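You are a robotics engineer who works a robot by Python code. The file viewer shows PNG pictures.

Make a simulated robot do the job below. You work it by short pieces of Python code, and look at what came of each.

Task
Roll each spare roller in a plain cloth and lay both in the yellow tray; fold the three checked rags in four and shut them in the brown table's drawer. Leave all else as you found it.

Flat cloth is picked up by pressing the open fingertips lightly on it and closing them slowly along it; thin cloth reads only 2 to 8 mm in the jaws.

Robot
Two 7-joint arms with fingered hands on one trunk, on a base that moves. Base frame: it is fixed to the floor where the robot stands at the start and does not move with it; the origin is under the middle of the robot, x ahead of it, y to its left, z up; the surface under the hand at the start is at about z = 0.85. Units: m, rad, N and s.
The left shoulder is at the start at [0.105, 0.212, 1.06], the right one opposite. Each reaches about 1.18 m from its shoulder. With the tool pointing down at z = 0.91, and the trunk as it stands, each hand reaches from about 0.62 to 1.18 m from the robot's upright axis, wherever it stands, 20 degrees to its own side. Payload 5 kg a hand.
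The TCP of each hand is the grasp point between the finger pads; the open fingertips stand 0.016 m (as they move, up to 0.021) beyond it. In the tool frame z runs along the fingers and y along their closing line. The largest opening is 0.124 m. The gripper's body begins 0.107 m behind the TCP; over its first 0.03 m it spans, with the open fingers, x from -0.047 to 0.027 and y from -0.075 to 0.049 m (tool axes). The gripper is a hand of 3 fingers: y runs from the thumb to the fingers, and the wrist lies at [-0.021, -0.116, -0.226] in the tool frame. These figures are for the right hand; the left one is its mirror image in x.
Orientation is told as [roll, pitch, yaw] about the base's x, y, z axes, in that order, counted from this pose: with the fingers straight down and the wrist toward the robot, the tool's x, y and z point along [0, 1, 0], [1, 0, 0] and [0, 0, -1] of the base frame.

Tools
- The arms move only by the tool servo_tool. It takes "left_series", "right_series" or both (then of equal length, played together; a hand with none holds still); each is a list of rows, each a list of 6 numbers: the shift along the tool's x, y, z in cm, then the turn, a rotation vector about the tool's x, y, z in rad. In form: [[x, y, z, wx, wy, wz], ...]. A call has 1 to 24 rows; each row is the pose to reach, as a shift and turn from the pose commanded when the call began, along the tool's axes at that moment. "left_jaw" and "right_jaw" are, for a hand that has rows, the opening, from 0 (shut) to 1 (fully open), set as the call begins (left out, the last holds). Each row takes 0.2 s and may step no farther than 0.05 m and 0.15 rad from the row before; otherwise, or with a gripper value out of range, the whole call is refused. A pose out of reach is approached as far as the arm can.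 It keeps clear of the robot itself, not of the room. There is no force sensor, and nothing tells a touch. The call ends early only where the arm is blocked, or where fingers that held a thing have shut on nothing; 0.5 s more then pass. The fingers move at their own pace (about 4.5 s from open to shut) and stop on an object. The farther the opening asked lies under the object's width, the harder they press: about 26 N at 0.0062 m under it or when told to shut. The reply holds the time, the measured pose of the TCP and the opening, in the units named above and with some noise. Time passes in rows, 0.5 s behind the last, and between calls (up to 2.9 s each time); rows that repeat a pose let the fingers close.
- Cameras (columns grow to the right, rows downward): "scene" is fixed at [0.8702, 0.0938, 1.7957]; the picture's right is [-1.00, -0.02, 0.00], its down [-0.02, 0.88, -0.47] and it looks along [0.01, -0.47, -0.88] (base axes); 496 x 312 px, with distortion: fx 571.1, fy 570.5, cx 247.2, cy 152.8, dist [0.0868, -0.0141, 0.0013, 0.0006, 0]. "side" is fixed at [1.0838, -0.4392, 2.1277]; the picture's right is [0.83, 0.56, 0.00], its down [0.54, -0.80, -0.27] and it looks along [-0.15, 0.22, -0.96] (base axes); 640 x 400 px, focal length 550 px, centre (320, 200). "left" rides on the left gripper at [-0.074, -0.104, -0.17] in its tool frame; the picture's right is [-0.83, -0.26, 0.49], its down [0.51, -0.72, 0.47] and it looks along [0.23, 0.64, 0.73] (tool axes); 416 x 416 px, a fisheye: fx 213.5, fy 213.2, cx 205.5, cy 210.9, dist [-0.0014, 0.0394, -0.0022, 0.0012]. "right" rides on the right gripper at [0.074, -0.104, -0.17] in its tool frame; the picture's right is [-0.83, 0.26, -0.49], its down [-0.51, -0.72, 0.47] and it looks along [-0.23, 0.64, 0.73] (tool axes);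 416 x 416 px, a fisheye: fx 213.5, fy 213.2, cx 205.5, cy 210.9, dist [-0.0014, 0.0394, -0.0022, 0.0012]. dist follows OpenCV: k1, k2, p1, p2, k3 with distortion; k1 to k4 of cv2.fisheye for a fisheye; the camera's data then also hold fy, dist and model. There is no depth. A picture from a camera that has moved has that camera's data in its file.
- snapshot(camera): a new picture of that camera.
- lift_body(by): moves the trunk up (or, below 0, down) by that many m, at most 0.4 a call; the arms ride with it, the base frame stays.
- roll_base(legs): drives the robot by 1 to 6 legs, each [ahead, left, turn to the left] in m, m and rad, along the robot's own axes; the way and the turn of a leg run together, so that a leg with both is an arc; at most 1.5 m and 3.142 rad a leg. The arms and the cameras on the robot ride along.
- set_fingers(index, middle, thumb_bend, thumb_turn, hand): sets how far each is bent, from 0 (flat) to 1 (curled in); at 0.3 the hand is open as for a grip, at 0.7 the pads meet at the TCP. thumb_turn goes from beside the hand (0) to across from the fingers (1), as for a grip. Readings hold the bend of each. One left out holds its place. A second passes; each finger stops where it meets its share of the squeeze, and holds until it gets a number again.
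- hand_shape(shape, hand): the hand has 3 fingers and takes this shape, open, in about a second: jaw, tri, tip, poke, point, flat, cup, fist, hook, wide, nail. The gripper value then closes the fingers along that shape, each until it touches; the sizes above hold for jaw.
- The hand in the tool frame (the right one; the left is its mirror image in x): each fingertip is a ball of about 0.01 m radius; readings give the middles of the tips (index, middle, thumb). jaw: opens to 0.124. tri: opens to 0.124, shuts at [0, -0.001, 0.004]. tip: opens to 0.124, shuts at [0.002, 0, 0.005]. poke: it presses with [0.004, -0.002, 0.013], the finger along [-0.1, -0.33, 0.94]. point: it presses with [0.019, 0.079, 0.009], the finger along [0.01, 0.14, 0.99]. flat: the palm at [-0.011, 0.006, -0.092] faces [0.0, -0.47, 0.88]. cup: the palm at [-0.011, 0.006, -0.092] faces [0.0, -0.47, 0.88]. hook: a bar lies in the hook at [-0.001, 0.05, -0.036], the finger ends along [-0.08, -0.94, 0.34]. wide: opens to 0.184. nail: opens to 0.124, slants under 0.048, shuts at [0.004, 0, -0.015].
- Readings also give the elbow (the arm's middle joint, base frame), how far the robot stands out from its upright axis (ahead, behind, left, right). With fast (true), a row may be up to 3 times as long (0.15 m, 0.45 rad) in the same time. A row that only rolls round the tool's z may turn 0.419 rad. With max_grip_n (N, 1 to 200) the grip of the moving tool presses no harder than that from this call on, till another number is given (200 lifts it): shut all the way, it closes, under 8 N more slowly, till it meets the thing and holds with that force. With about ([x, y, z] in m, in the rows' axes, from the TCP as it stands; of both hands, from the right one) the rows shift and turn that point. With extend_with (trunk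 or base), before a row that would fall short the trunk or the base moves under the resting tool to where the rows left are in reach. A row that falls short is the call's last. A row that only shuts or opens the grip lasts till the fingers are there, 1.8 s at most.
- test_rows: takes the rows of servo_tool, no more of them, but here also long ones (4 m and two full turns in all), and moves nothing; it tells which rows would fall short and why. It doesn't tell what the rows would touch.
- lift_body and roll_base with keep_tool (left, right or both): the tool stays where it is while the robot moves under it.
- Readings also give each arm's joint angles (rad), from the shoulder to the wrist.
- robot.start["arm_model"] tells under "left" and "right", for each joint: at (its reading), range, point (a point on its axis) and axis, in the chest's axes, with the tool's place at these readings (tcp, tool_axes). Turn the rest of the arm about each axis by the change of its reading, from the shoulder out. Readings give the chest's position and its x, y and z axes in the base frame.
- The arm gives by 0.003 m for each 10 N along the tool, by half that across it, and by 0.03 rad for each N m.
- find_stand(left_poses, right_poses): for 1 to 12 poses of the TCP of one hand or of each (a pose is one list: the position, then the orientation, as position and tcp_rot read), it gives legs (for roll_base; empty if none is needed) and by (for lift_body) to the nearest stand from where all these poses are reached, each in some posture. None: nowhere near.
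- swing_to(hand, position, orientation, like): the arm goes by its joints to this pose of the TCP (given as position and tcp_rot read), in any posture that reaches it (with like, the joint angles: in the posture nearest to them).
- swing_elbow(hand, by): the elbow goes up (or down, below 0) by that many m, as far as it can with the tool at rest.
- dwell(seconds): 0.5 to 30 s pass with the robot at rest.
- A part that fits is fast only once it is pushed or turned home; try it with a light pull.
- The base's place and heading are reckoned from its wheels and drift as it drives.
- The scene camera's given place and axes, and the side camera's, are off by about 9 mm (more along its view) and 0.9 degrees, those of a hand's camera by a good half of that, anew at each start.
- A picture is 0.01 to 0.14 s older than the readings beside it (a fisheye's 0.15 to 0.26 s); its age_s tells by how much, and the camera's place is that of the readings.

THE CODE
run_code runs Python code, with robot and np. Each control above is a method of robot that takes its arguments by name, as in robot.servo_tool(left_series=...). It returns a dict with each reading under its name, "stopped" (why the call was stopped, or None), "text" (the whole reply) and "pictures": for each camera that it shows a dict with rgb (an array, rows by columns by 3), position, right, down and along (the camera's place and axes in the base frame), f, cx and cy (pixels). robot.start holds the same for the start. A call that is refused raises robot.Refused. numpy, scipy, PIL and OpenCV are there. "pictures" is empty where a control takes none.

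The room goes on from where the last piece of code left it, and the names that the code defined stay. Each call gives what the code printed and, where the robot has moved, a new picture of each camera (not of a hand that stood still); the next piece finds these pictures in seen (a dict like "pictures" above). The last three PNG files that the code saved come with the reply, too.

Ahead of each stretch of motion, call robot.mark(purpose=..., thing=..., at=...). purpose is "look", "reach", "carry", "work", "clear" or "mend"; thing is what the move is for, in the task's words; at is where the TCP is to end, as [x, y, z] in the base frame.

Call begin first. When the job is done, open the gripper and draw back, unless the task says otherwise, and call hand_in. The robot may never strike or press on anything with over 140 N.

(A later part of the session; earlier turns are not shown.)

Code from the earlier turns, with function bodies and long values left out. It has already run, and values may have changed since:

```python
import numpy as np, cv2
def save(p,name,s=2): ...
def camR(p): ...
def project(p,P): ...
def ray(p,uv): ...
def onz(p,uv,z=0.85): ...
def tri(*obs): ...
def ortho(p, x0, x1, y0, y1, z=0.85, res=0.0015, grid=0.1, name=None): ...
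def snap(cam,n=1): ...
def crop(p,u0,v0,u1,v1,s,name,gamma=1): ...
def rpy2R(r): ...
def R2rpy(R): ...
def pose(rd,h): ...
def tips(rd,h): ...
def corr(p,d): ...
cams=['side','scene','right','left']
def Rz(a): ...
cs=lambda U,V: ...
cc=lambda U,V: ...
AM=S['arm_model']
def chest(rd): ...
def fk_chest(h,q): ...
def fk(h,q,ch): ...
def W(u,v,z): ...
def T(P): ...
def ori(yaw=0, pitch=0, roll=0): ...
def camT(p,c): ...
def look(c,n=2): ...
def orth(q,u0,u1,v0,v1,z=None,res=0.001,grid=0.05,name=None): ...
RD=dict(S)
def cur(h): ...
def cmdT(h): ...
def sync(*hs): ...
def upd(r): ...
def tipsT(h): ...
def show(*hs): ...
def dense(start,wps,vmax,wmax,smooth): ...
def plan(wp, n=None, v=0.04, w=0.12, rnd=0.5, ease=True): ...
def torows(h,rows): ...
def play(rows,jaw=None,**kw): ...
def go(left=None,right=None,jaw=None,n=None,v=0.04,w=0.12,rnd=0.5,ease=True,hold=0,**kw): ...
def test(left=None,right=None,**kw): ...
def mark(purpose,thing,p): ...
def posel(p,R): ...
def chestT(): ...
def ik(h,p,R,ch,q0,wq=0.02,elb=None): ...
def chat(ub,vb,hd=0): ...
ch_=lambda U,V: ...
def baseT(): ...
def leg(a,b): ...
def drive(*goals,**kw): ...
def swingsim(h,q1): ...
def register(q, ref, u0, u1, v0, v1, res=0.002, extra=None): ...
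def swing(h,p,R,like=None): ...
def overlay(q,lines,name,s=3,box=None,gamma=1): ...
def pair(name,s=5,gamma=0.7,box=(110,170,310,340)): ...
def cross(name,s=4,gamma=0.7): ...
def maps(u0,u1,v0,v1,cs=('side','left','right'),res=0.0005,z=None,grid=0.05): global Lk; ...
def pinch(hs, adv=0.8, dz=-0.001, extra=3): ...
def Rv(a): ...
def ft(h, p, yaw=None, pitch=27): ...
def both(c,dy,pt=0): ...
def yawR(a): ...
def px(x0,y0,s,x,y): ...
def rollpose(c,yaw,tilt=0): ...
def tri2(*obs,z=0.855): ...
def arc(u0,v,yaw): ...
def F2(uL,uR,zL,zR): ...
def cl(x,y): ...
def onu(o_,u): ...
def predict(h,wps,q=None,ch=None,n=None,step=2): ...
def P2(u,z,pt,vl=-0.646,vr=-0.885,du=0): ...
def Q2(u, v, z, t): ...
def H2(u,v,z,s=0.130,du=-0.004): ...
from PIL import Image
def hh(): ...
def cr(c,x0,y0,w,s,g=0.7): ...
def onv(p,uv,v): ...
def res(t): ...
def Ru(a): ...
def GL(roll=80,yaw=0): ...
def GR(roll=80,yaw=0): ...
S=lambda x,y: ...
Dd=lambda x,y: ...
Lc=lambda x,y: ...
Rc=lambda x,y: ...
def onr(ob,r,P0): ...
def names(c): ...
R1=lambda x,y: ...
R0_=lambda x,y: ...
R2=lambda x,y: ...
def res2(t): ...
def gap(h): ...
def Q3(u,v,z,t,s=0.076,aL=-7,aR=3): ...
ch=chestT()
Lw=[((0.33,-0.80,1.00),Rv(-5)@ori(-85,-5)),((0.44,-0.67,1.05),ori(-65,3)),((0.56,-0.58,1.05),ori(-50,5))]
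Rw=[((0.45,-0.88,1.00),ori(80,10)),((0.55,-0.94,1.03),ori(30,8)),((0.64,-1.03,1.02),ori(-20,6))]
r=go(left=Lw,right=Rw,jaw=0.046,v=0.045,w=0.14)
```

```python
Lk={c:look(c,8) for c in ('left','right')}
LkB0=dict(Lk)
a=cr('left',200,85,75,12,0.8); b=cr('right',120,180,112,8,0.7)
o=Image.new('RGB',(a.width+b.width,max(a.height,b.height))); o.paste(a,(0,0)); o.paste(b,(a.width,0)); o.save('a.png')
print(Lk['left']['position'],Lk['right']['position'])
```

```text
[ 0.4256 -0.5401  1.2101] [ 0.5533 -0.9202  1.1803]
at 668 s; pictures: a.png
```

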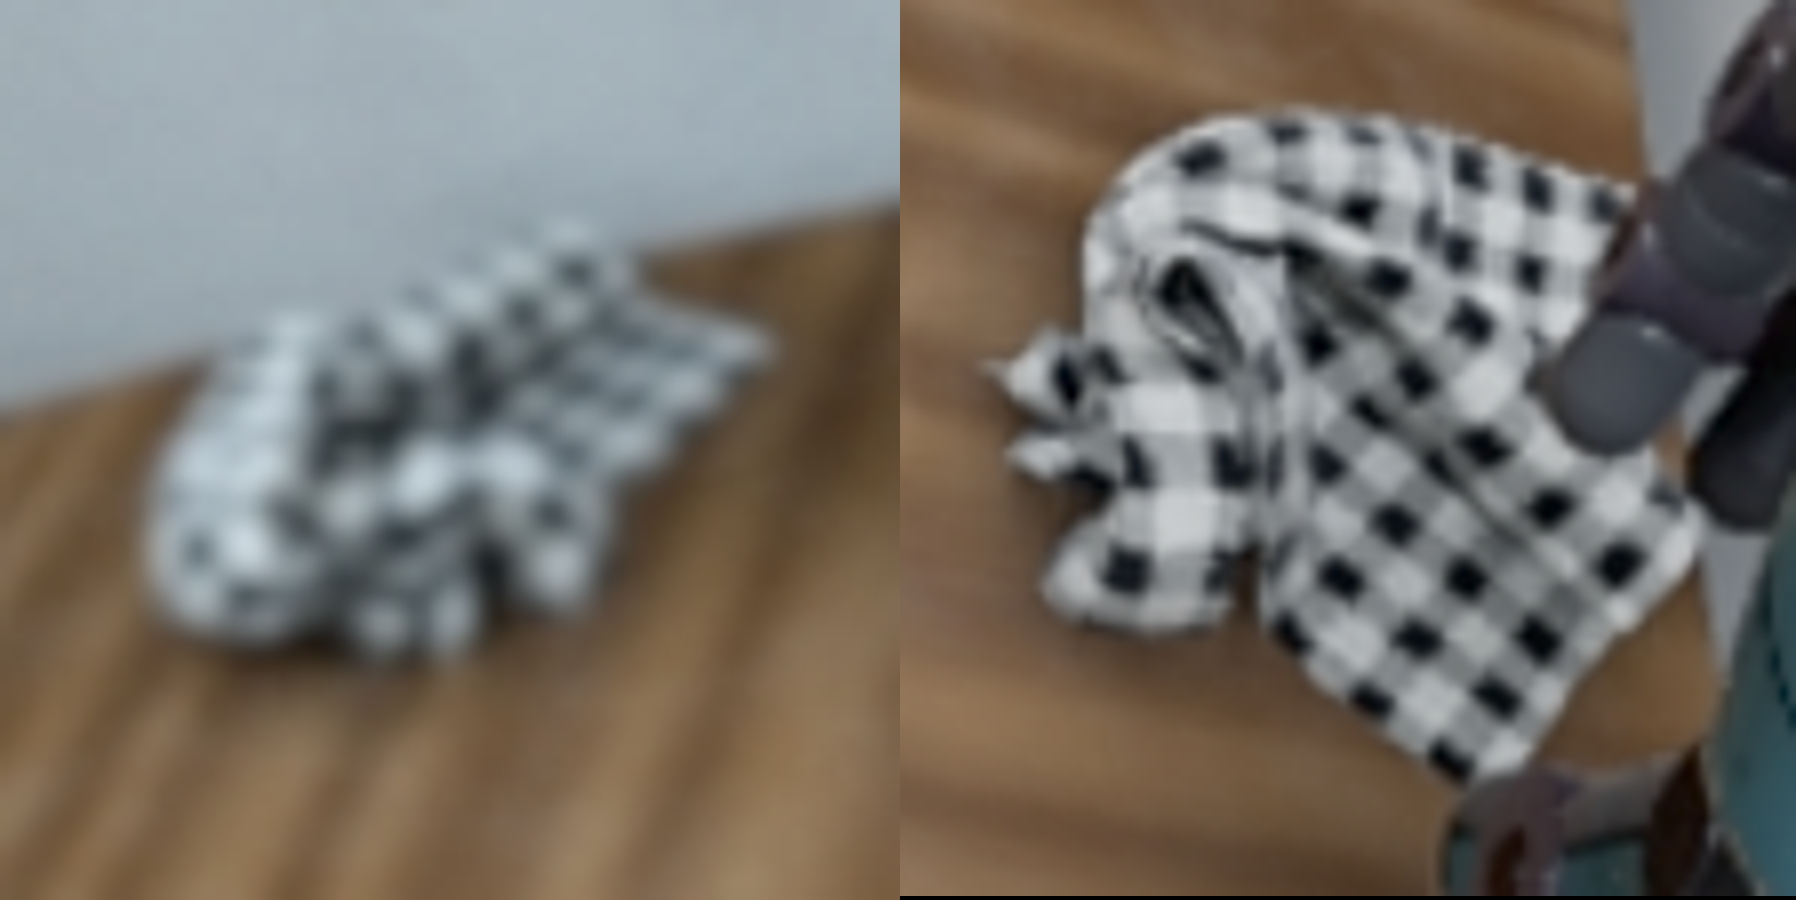

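```python
L_=lambda x,y:(Lk['left'],px(200,85,12,x,y)); R_=lambda x,y:(Lk['right'],px(120,180,8,x-900,y))
print('A',tri(L_(775,348),R_(1490,792)),onz(*R_(1490,792),0.854))
print('ridge',tri(L_(575,225),R_(1700,510)))
print('lobe',tri(L_(560,605),R_(1050,595)))
print('tip',tri(L_(380,655),R_(990,365)))
for p in [(1450,762),(1370,700),(1295,635),(1495,695),(1415,637),(1340,577),(1540,637),(1467,580),(1395,522),(1622,565)]: print(p,onz(*R_(*p),0.854).round(3))
print(np.array(AM['left']['range']).round(2))
for roll,yaw in ((86,-8),(86,15),(70,0),(70,20),(60,-25),(60,0),(55,20)):
    print(roll,yaw); 
    q=np.array(RD['left_joint angles']); rows=plan({'left':[((0.60,-0.55,1.0),GL(roll,yaw)),((0.63,-0.68,0.97),GL(roll,yaw))]})['left']
    mn=9
    for p,R in rows: q,e,pts=ik('left',p,R,chestT(),q); mn=min(mn,abs(q[5]))
    print('   q',q.round(2),'min|q6| %.2f'%mn,'elbow',pts[3].round(3),'err %.4f'%e)
```

```text
A (array([ 0.6766, -1.1047,  0.857 ]), [0.001, 0.001]) [ 0.6787 -1.1063  0.854 ]
ridge (array([ 0.7435, -1.156 ,  0.881 ]), [0.005, 0.005])
lobe (array([ 0.708 , -0.9993,  0.8613]), [0.0022, 0.0022])
tip (array([ 0.7516, -0.9799,  0.8704]), [0.0003, 0.0003])
(1450, 762) [ 0.685 -1.096  0.854]
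(1370, 700) [ 0.697 -1.077  0.854]
(1295, 635) [ 0.71  -1.059  0.854]
(1495, 695) [ 0.703 -1.109  0.854]
(1415, 637) [ 0.715 -1.089  0.854]
(1340, 577) [ 0.727 -1.07   0.854]
(1540, 637) [ 0.721 -1.123  0.854]
(1467, 580) [ 0.733 -1.104  0.854]
(1395, 522) [ 0.745 -1.085  0.854]
(1622, 565) [ 0.745 -1.15   0.854]
[[-1.15  2.97]
 [-0.4   2.57]
 [-2.57  2.57]
 [ 0.03  2.51]
 [-2.86  2.86]
 [-2.01  2.01]
 [-3.    3.  ]]
86 -8
   q [ 0.66  0.55 -0.63  1.82  0.83 -0.22  1.33] min|q6| 0.14 elbow [ 0.298 -0.075  0.922] err 0.0000
86 15
   q [ 0.4   0.17 -0.37  1.94 -0.09 -0.43  1.79] min|q6| 0.43 elbow [ 0.152 -0.198  0.841] err 0.0000
70 0
   q [ 0.67  0.52 -0.61  1.96  0.3  -0.62  1.69] min|q6| 0.57 elbow [ 0.3   -0.089  0.918] err 0.0000
70 20
   q [ 0.58  0.36 -0.61  2.03 -0.26 -0.89  2.05] min|q6| 0.89 elbow [ 0.251 -0.145  0.878] err 0.0000
60 -25
   q [ 1.02  0.72 -0.9   1.8   1.18 -0.54  1.  ] min|q6| 0.50 elbow [ 0.412 -0.051  1.032] err 0.0000
60 0
   q [ 0.79  0.58 -0.72  2.    0.29 -0.81  1.73] min|q6| 0.75 elbow [ 0.345 -0.08   0.952] err 0.0000
55 20
   q [ 0.82  0.48 -0.81  2.06 -0.1  -1.23  2.04] min|q6| 1.14 elbow [ 0.347 -0.131  0.935] err 0.0000
at 668 s; pictures: none, as the robot has not moved
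```

```python
RA=ori(-4,1.8)
Rw=[((0.70,-1.085,0.94),ori(-8,3)),((0.722,-1.099,0.895),RA)]
predict('right',Rw,step=2)
mark('reach','black checked rag: near corner',(0.722,-1.099,0.865))
r=go(right=Rw,jaw=0.04,v=0.035)
show('right'); print(tipsT('right'))
maps(0.62,0.90,-1.22,-0.95,cs=('right',),res=0.0003,z=0.854,grid=0.02)
cr('right',110,170,160,6,0.7).save('a.png')
```

```text
[ 0.648 -1.037  1.009] elbow [ 0.073 -1.079  1.2  ] q [ 1.5   0.94 -1.16  1.57  0.9  -1.02  0.66] err 0.0000
   [ 0.685 -1.071  0.959] elbow [ 0.111 -1.061  1.184] q [ 1.49  0.84 -1.17  1.31  1.07 -0.89  0.33] err 0.0000
   [ 0.717 -1.096  0.905] elbow [ 0.157 -1.03   1.165] q [ 1.48  0.72 -1.15  1.03  1.24 -0.83 -0.02] err 0.0000
   [ 0.722 -1.099  0.895] elbow [ 0.166 -1.024  1.162] q [ 1.48  0.7  -1.14  0.98  1.27 -0.82 -0.07] err 0.0000
right T [ 0.7217 -1.0986  0.8976] rpy [-0. -2. -4.] err mm [-0.3  0.4  2.6] rot [-0.    -0.004  0.   ] w 0.0401 bend [0.57, 0.57, 0.57, 1.0] 
   q [1.485, 0.703, -1.159, 0.99, 1.276, -0.817, -0.066] elbow [ 0.165 -1.026  1.164] tips [[0.0089, 0.0292, 0.0044], [-0.0152, 0.0294, 0.0051], [-0.0004, -0.0315, 0.0027]]
[[ 0.7516 -1.0918  0.8942]
 [ 0.7502 -1.1158  0.8935]
 [ 0.6904 -1.0968  0.8938]]
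at 670 s; pictures: scene, right, side, o0.png, a.png
```

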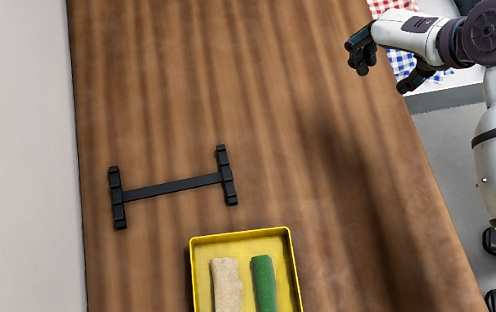

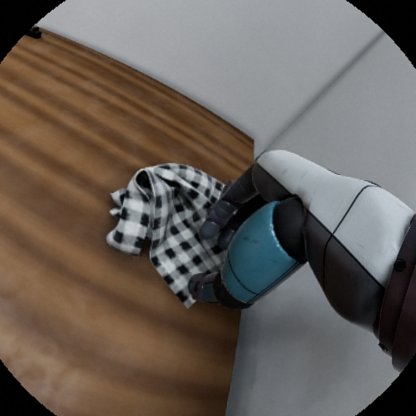

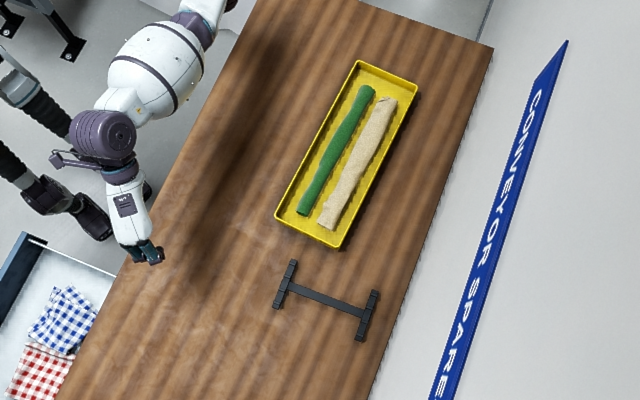

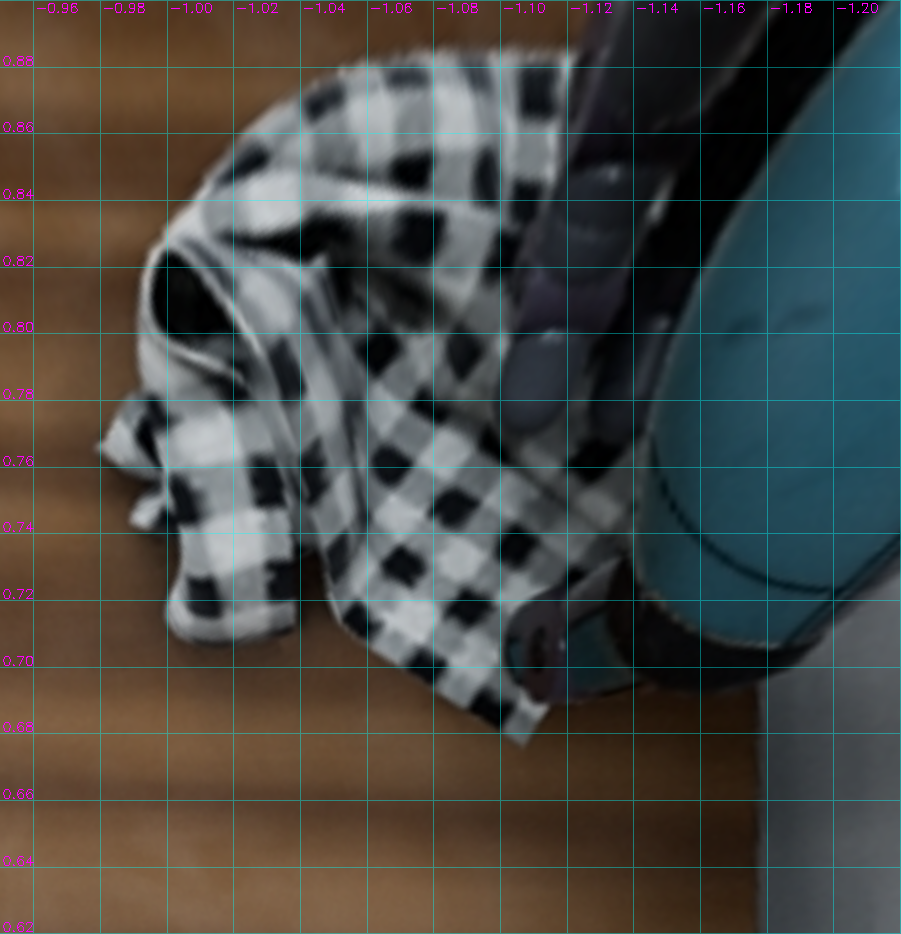

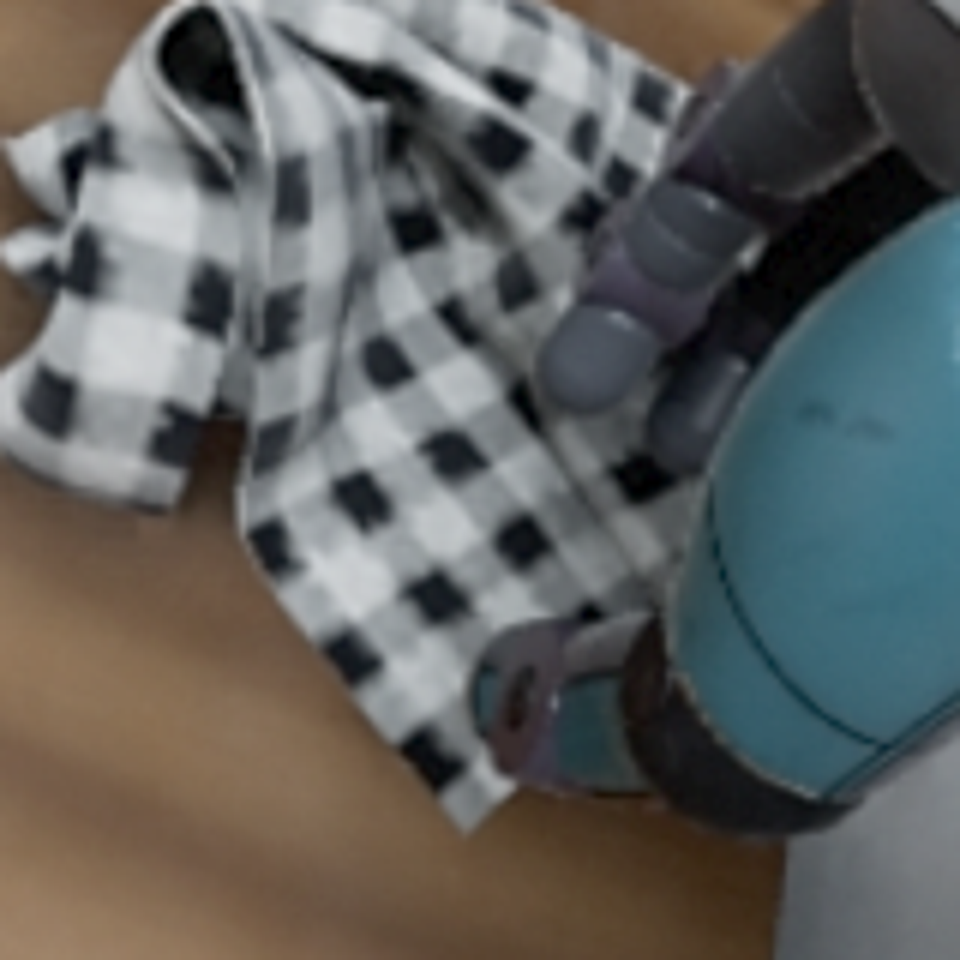

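```python
pA=(0.7245,-1.1035,0.8635)
mark('reach','black checked rag: near corner',pA)
r=go(right=[((0.7245,-1.1035,0.878),RA),(pA,RA)],v=0.014)
show('right')
mark('work','black checked rag: pinch the corner',pA)
r=go(right=[(pA,RA)],jaw=0,n=7,max_grip_n=11)
print(gap('right'))
mark('work','black checked rag: lift by the corner',(0.715,-1.09,0.925))
r=go(right=[((0.72,-1.098,0.895),RA),((0.715,-1.09,0.925),RA)],v=0.02)
print(r['stopped'],gap('right'))
Lk={c:look(c,2) for c in cams}; hh()
```

```text
right T [ 0.724  -1.1024  0.8703] rpy [-0.  -1.8 -4.1] err mm [-0.5  1.1  6.8] rot [ 0.     0.    -0.002] w 0.0407 bend [0.57, 0.57, 0.56, 1.0] 
   q [1.461, 0.668, -1.145, 0.92, 1.288, -0.787, -0.117] elbow [ 0.174 -1.016  1.152] tips [[0.0089, 0.0292, 0.0044], [-0.0152, 0.0294, 0.0051], [-0.0004, -0.0315, 0.0027]]
(0.0149, 0.0183)
None (0.018, 0.0222)
at 677 s; pictures: scene, right, side, hh.png
```

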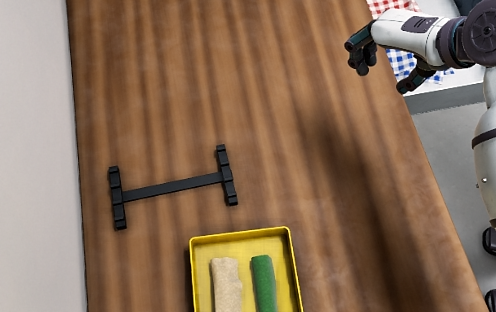

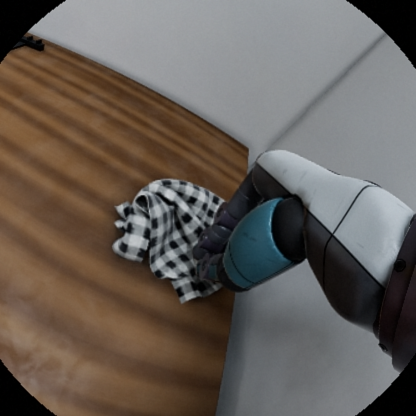

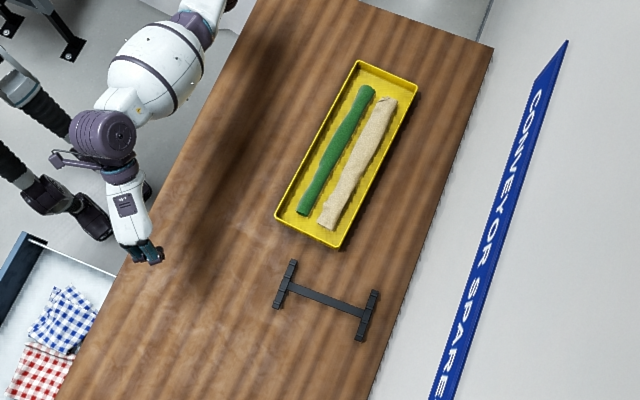

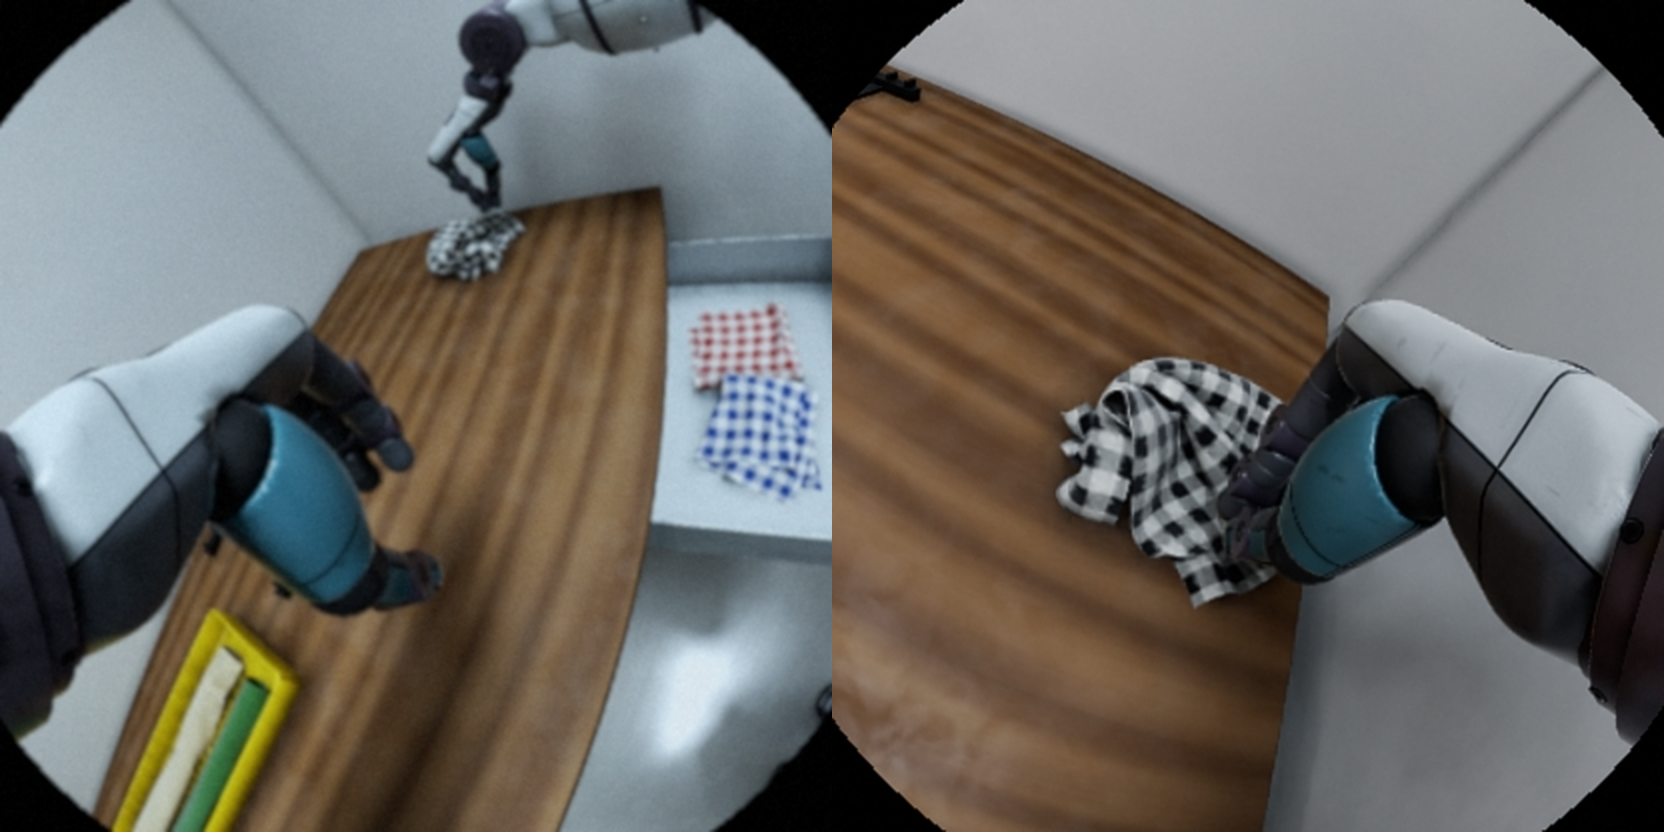

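```python
show('right')
maps(0.62,0.90,-1.22,-0.95,cs=('right',),res=0.0003,z=0.854,grid=0.02)
a=cr('left',200,75,75,12,0.8); b=cr('right',105,165,150,6,0.7)
o=Image.new('RGB',(a.width+b.width,max(a.height,b.height))); o.paste(a,(0,0)); o.paste(b,(a.width,0)); o.save('a.png')
```

```text
right T [ 0.7146 -1.0895  0.927 ] rpy [-0.1 -2.  -4.1] err mm [-0.4  0.5  2. ] rot [-0.002 -0.003 -0.002] w 0.0 bend [0.7, 0.71, 0.7, 1.0] 
   q [1.506, 0.744, -1.164, 1.079, 1.25, -0.853, 0.003] elbow [ 0.153 -1.038  1.176] tips [[0.0094, 0.0021, 0.0042], [-0.0162, 0.0055, 0.0052], [-0.0022, -0.0117, 0.0039]]
at 678 s; pictures: o0.png, a.png
```

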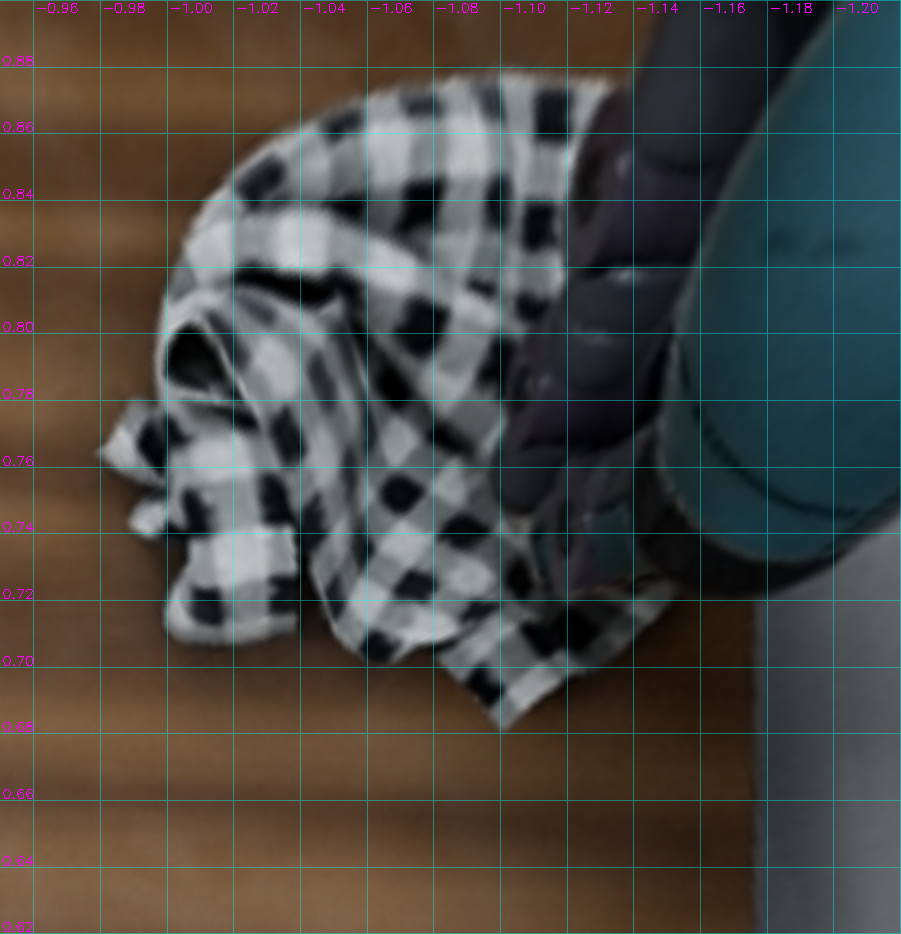

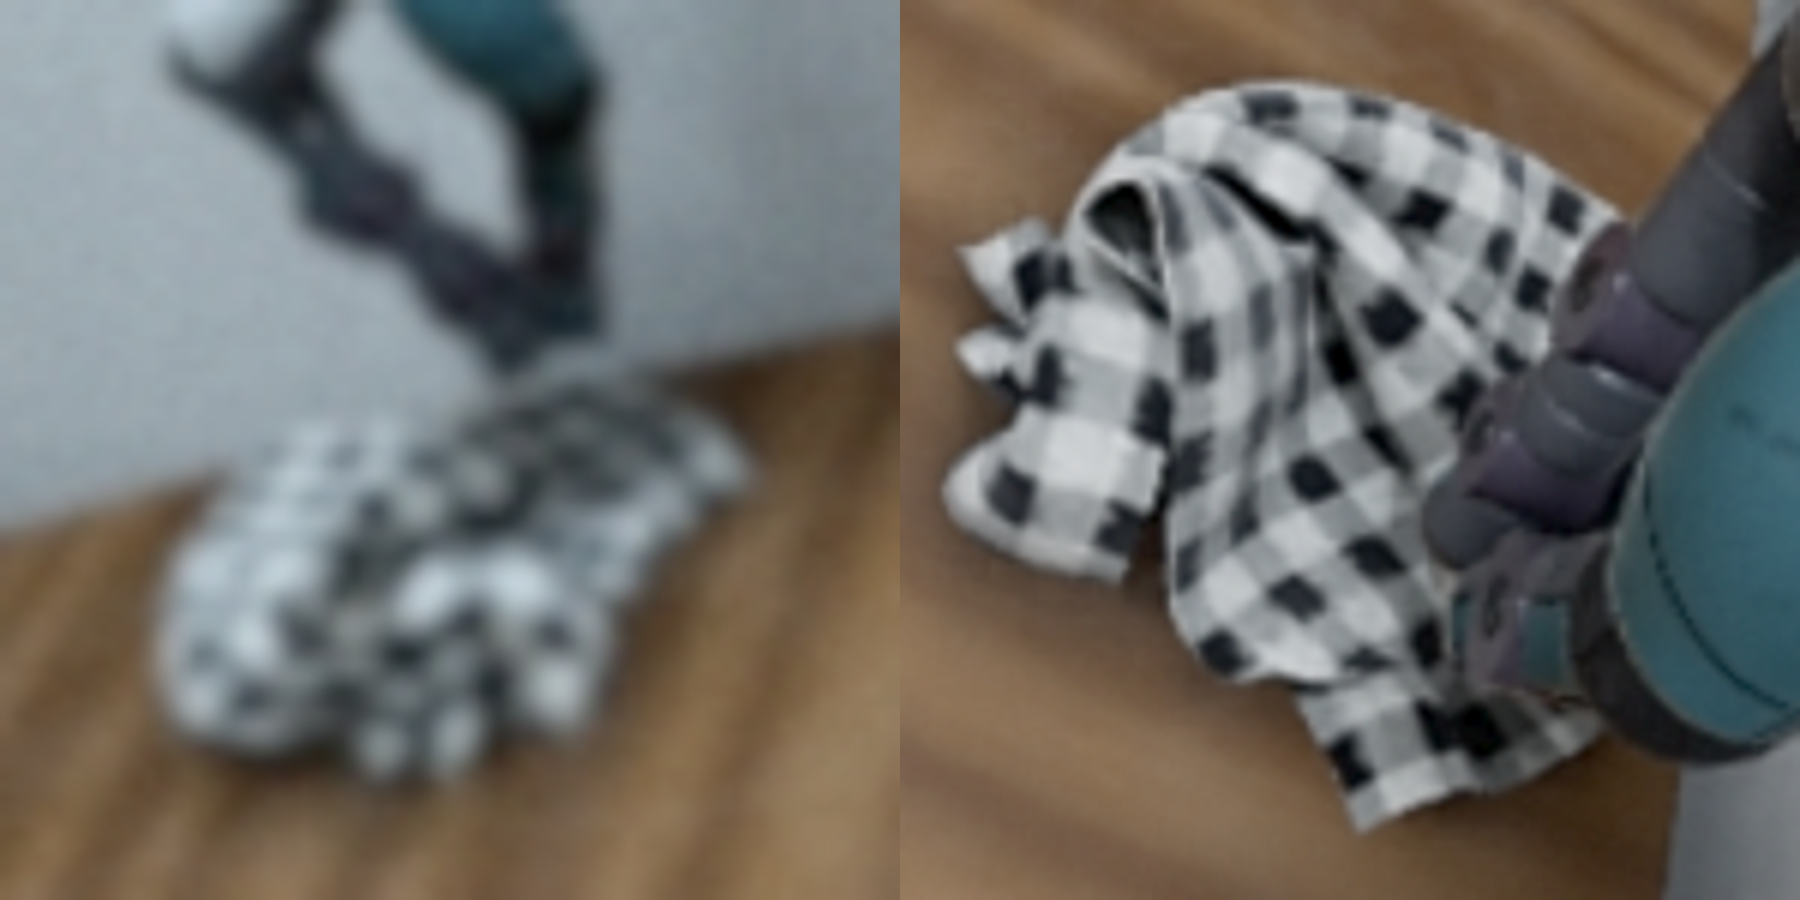

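```python
RA=ori(-4,3.2)
pA=(0.7225,-1.1025,0.8635)
mark('mend','black checked rag: near corner',pA)
r=go(right=[((0.721,-1.101,0.90),RA),((0.7225,-1.1025,0.882),RA)],jaw=0.042,n=7)
maps(0.62,0.90,-1.22,-0.95,cs=('right',),res=0.0003,z=0.854,grid=0.02)
print(tipsT('right'))
a=cr('left',200,75,75,12,0.8); b=cr('right',115,175,150,6,0.7)
o=Image.new('RGB',(a.width+b.width,max(a.height,b.height))); o.paste(a,(0,0)); o.paste(b,(a.width,0)); o.save('a.png')
```

```text
[[ 0.754  -1.0952  0.8796]
 [ 0.7522 -1.1196  0.8801]
 [ 0.6907 -1.0992  0.8782]]
at 679 s; pictures: scene, right, side, o0.png, a.png
```

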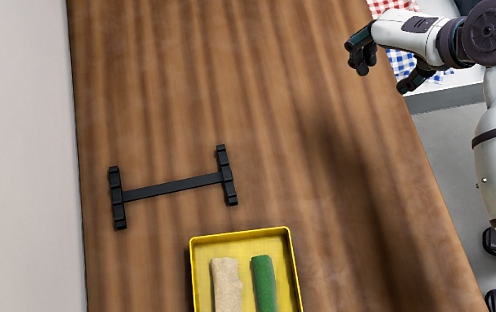

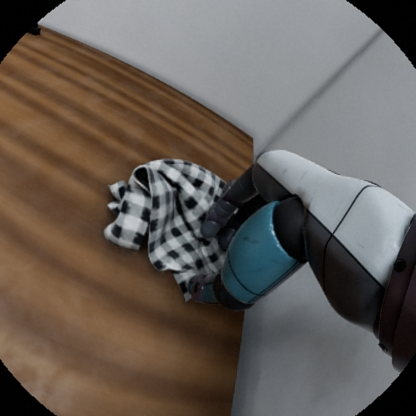

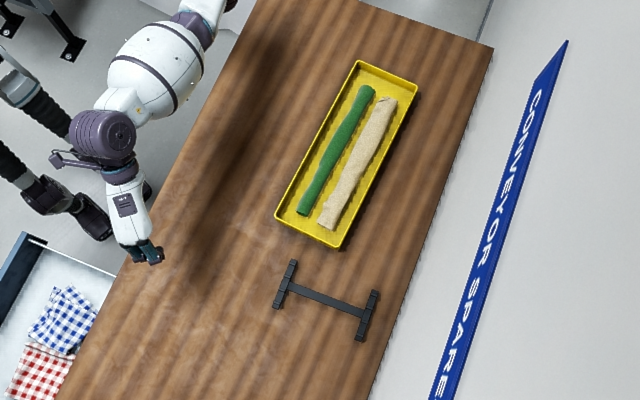

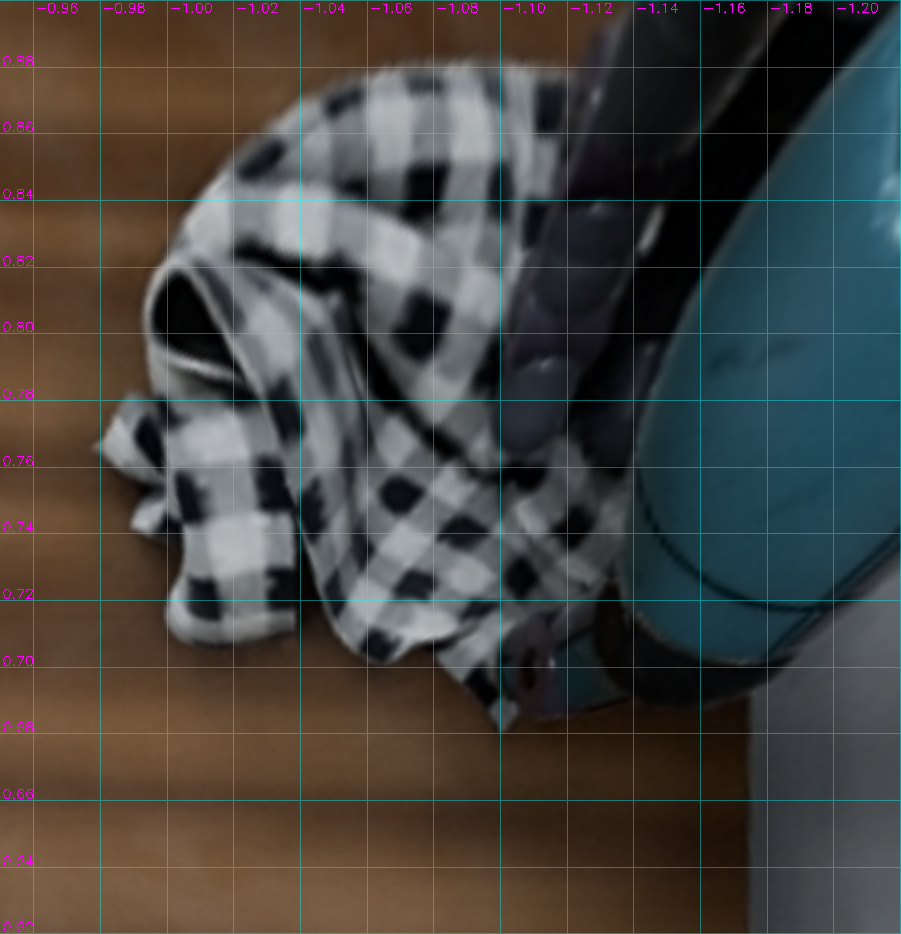

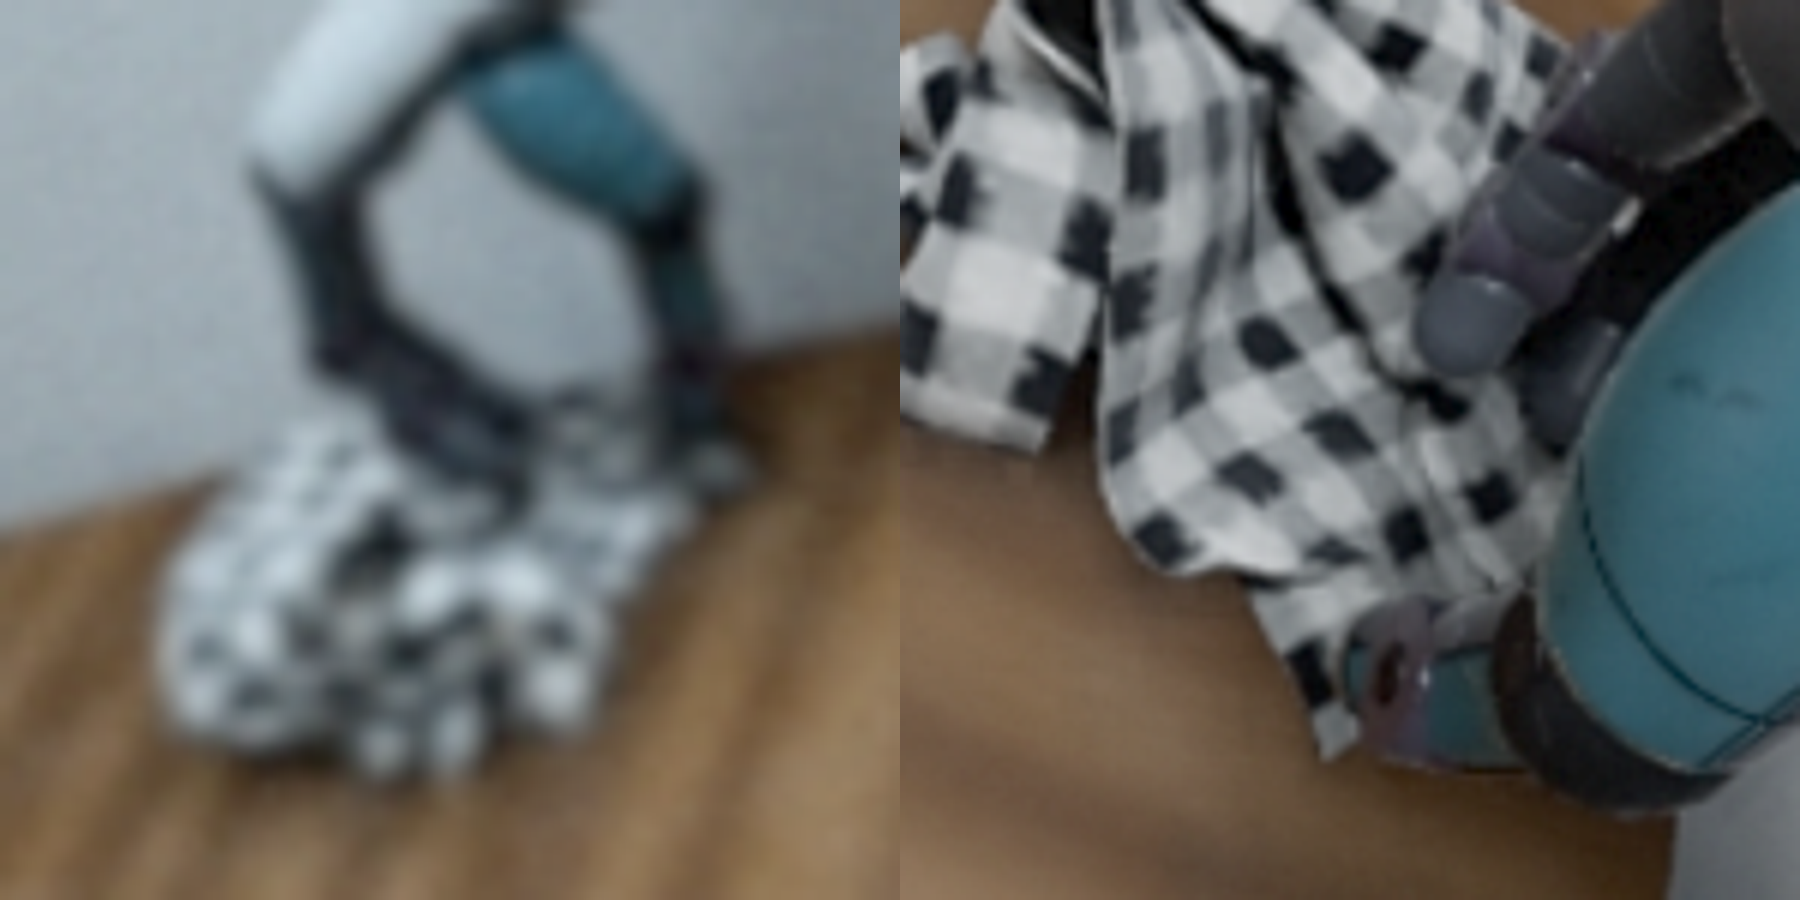

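```python
pA=(0.7255,-1.104,0.8635)
mark('mend','black checked rag: pinch the corner',pA)
r=go(right=[(pA,RA)],v=0.012)
show('right')
r=go(right=[(pA,RA)],jaw=0,n=8,max_grip_n=11)
print(gap('right')); show('right')
Lk={c:look(c,2) for c in cams}
a=cr('left',200,75,75,12,0.8); b=cr('right',115,175,150,6,0.7)
o=Image.new('RGB',(a.width+b.width,max(a.height,b.height))); o.paste(a,(0,0)); o.paste(b,(a.width,0)); o.save('a.png')
```

```text
right T [ 0.7252 -1.1032  0.8711] rpy [-0.1 -2.8 -4. ] err mm [-0.3  0.8  7.6] rot [-0.002  0.007  0.   ] w 0.0419 bend [0.56, 0.57, 0.56, 1.0] 
   q [1.464, 0.679, -1.162, 0.93, 1.299, -0.763, -0.115] elbow [ 0.171 -1.018  1.153] tips [[0.0088, 0.0308, 0.0055], [-0.0156, 0.0306, 0.005], [-0.0009, -0.0322, 0.0039]]
(0.0185, 0.0219)
right T [ 0.7257 -1.1031  0.8712] rpy [-0.1 -3.2 -3.9] err mm [0.2 0.9 7.7] rot [-0.002  0.001  0.002] w 0.0 bend [0.69, 0.71, 0.7, 1.0] 
   q [1.463, 0.681, -1.161, 0.934, 1.297, -0.757, -0.112] elbow [ 0.17  -1.019  1.153] tips [[0.0086, 0.0038, 0.0046], [-0.0147, 0.0046, 0.0051], [-0.0007, -0.0122, 0.0044]]
at 684 s; pictures: scene, right, side, a.png
```

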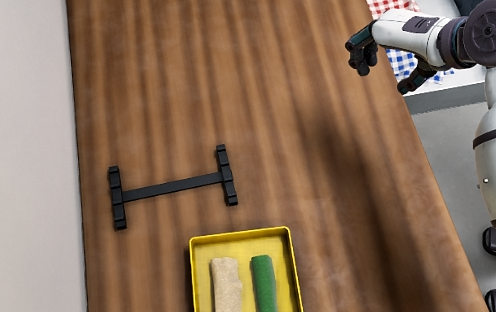

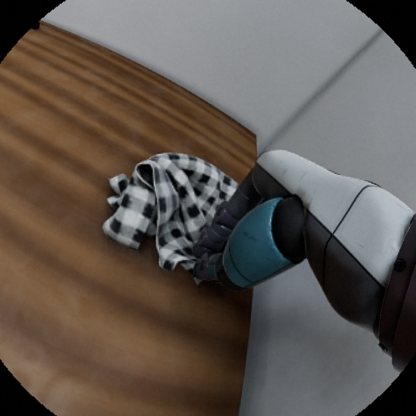

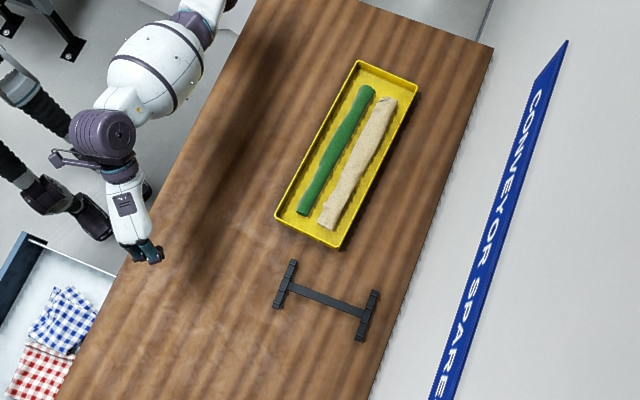

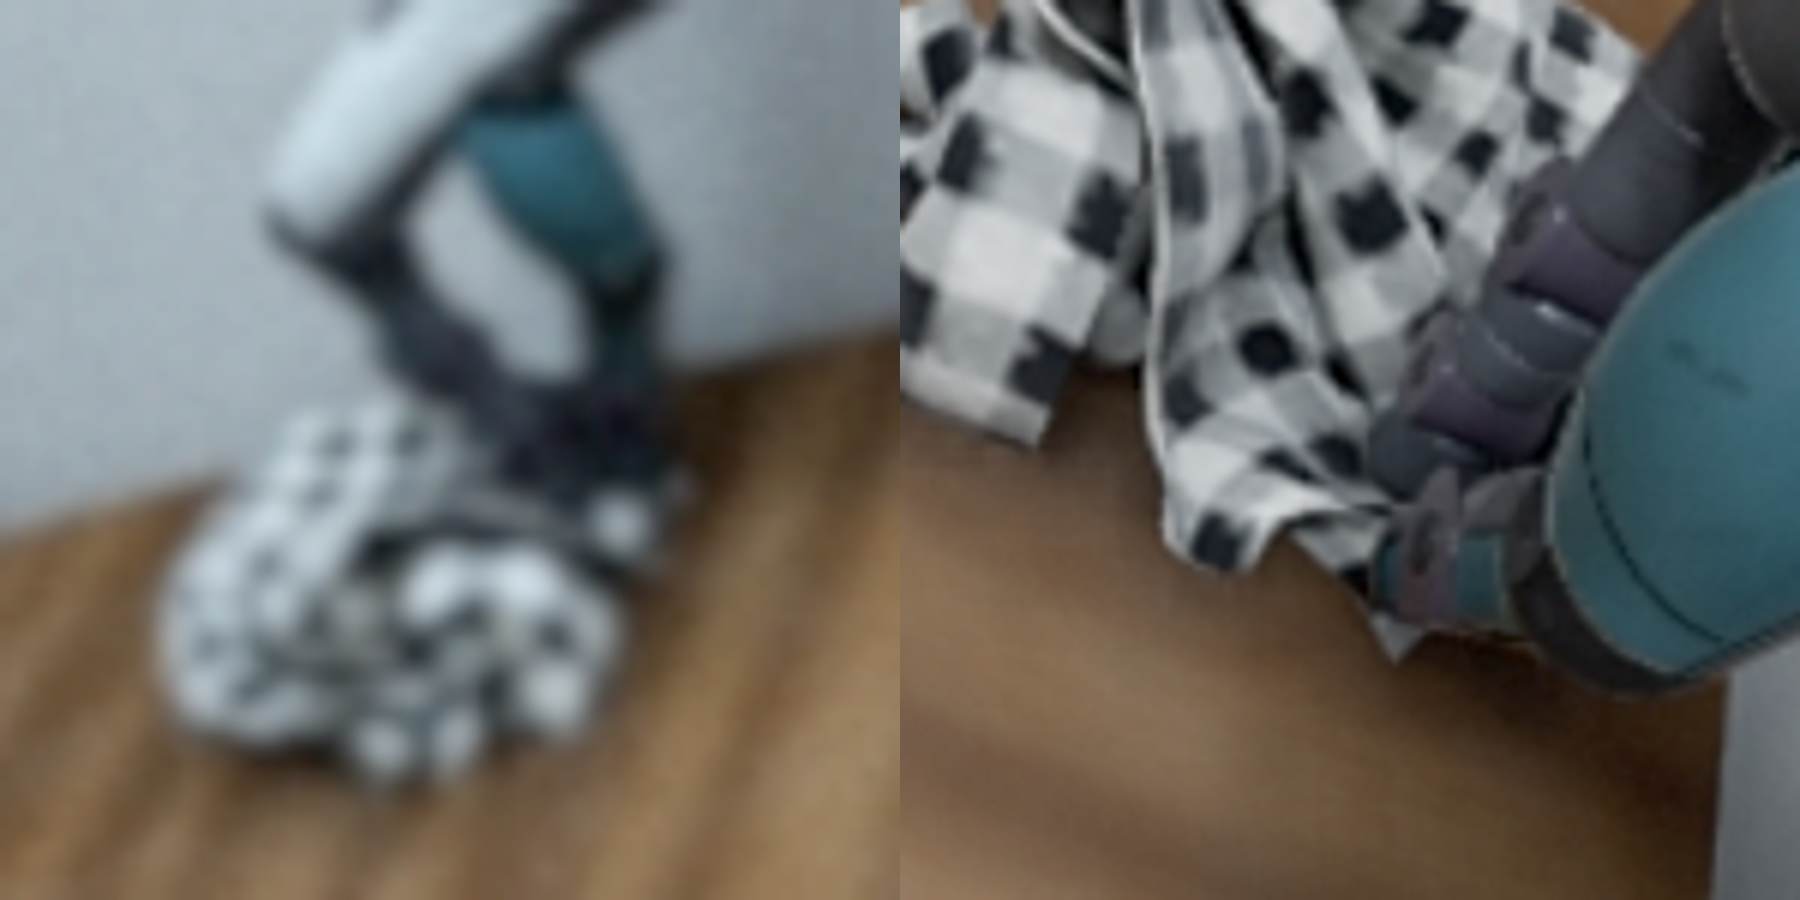

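```python
mark('work','black checked rag: lift by the corner',(0.72,-1.09,0.93))
r=go(right=[((0.725,-1.102,0.89),RA),((0.72,-1.09,0.93),RA)],v=0.016)
print(r['stopped'],gap('right'))
Lk={c:look(c,2) for c in cams}
a=cr('left',200,75,75,12,0.8); b=cr('right',115,175,150,6,0.7)
o=Image.new('RGB',(a.width+b.width,max(a.height,b.height))); o.paste(a,(0,0)); o.paste(b,(a.width,0)); o.save('a.png')
```

```text
None (0.0132, 0.0207)
at 687 s; pictures: scene, right, side, a.png
```

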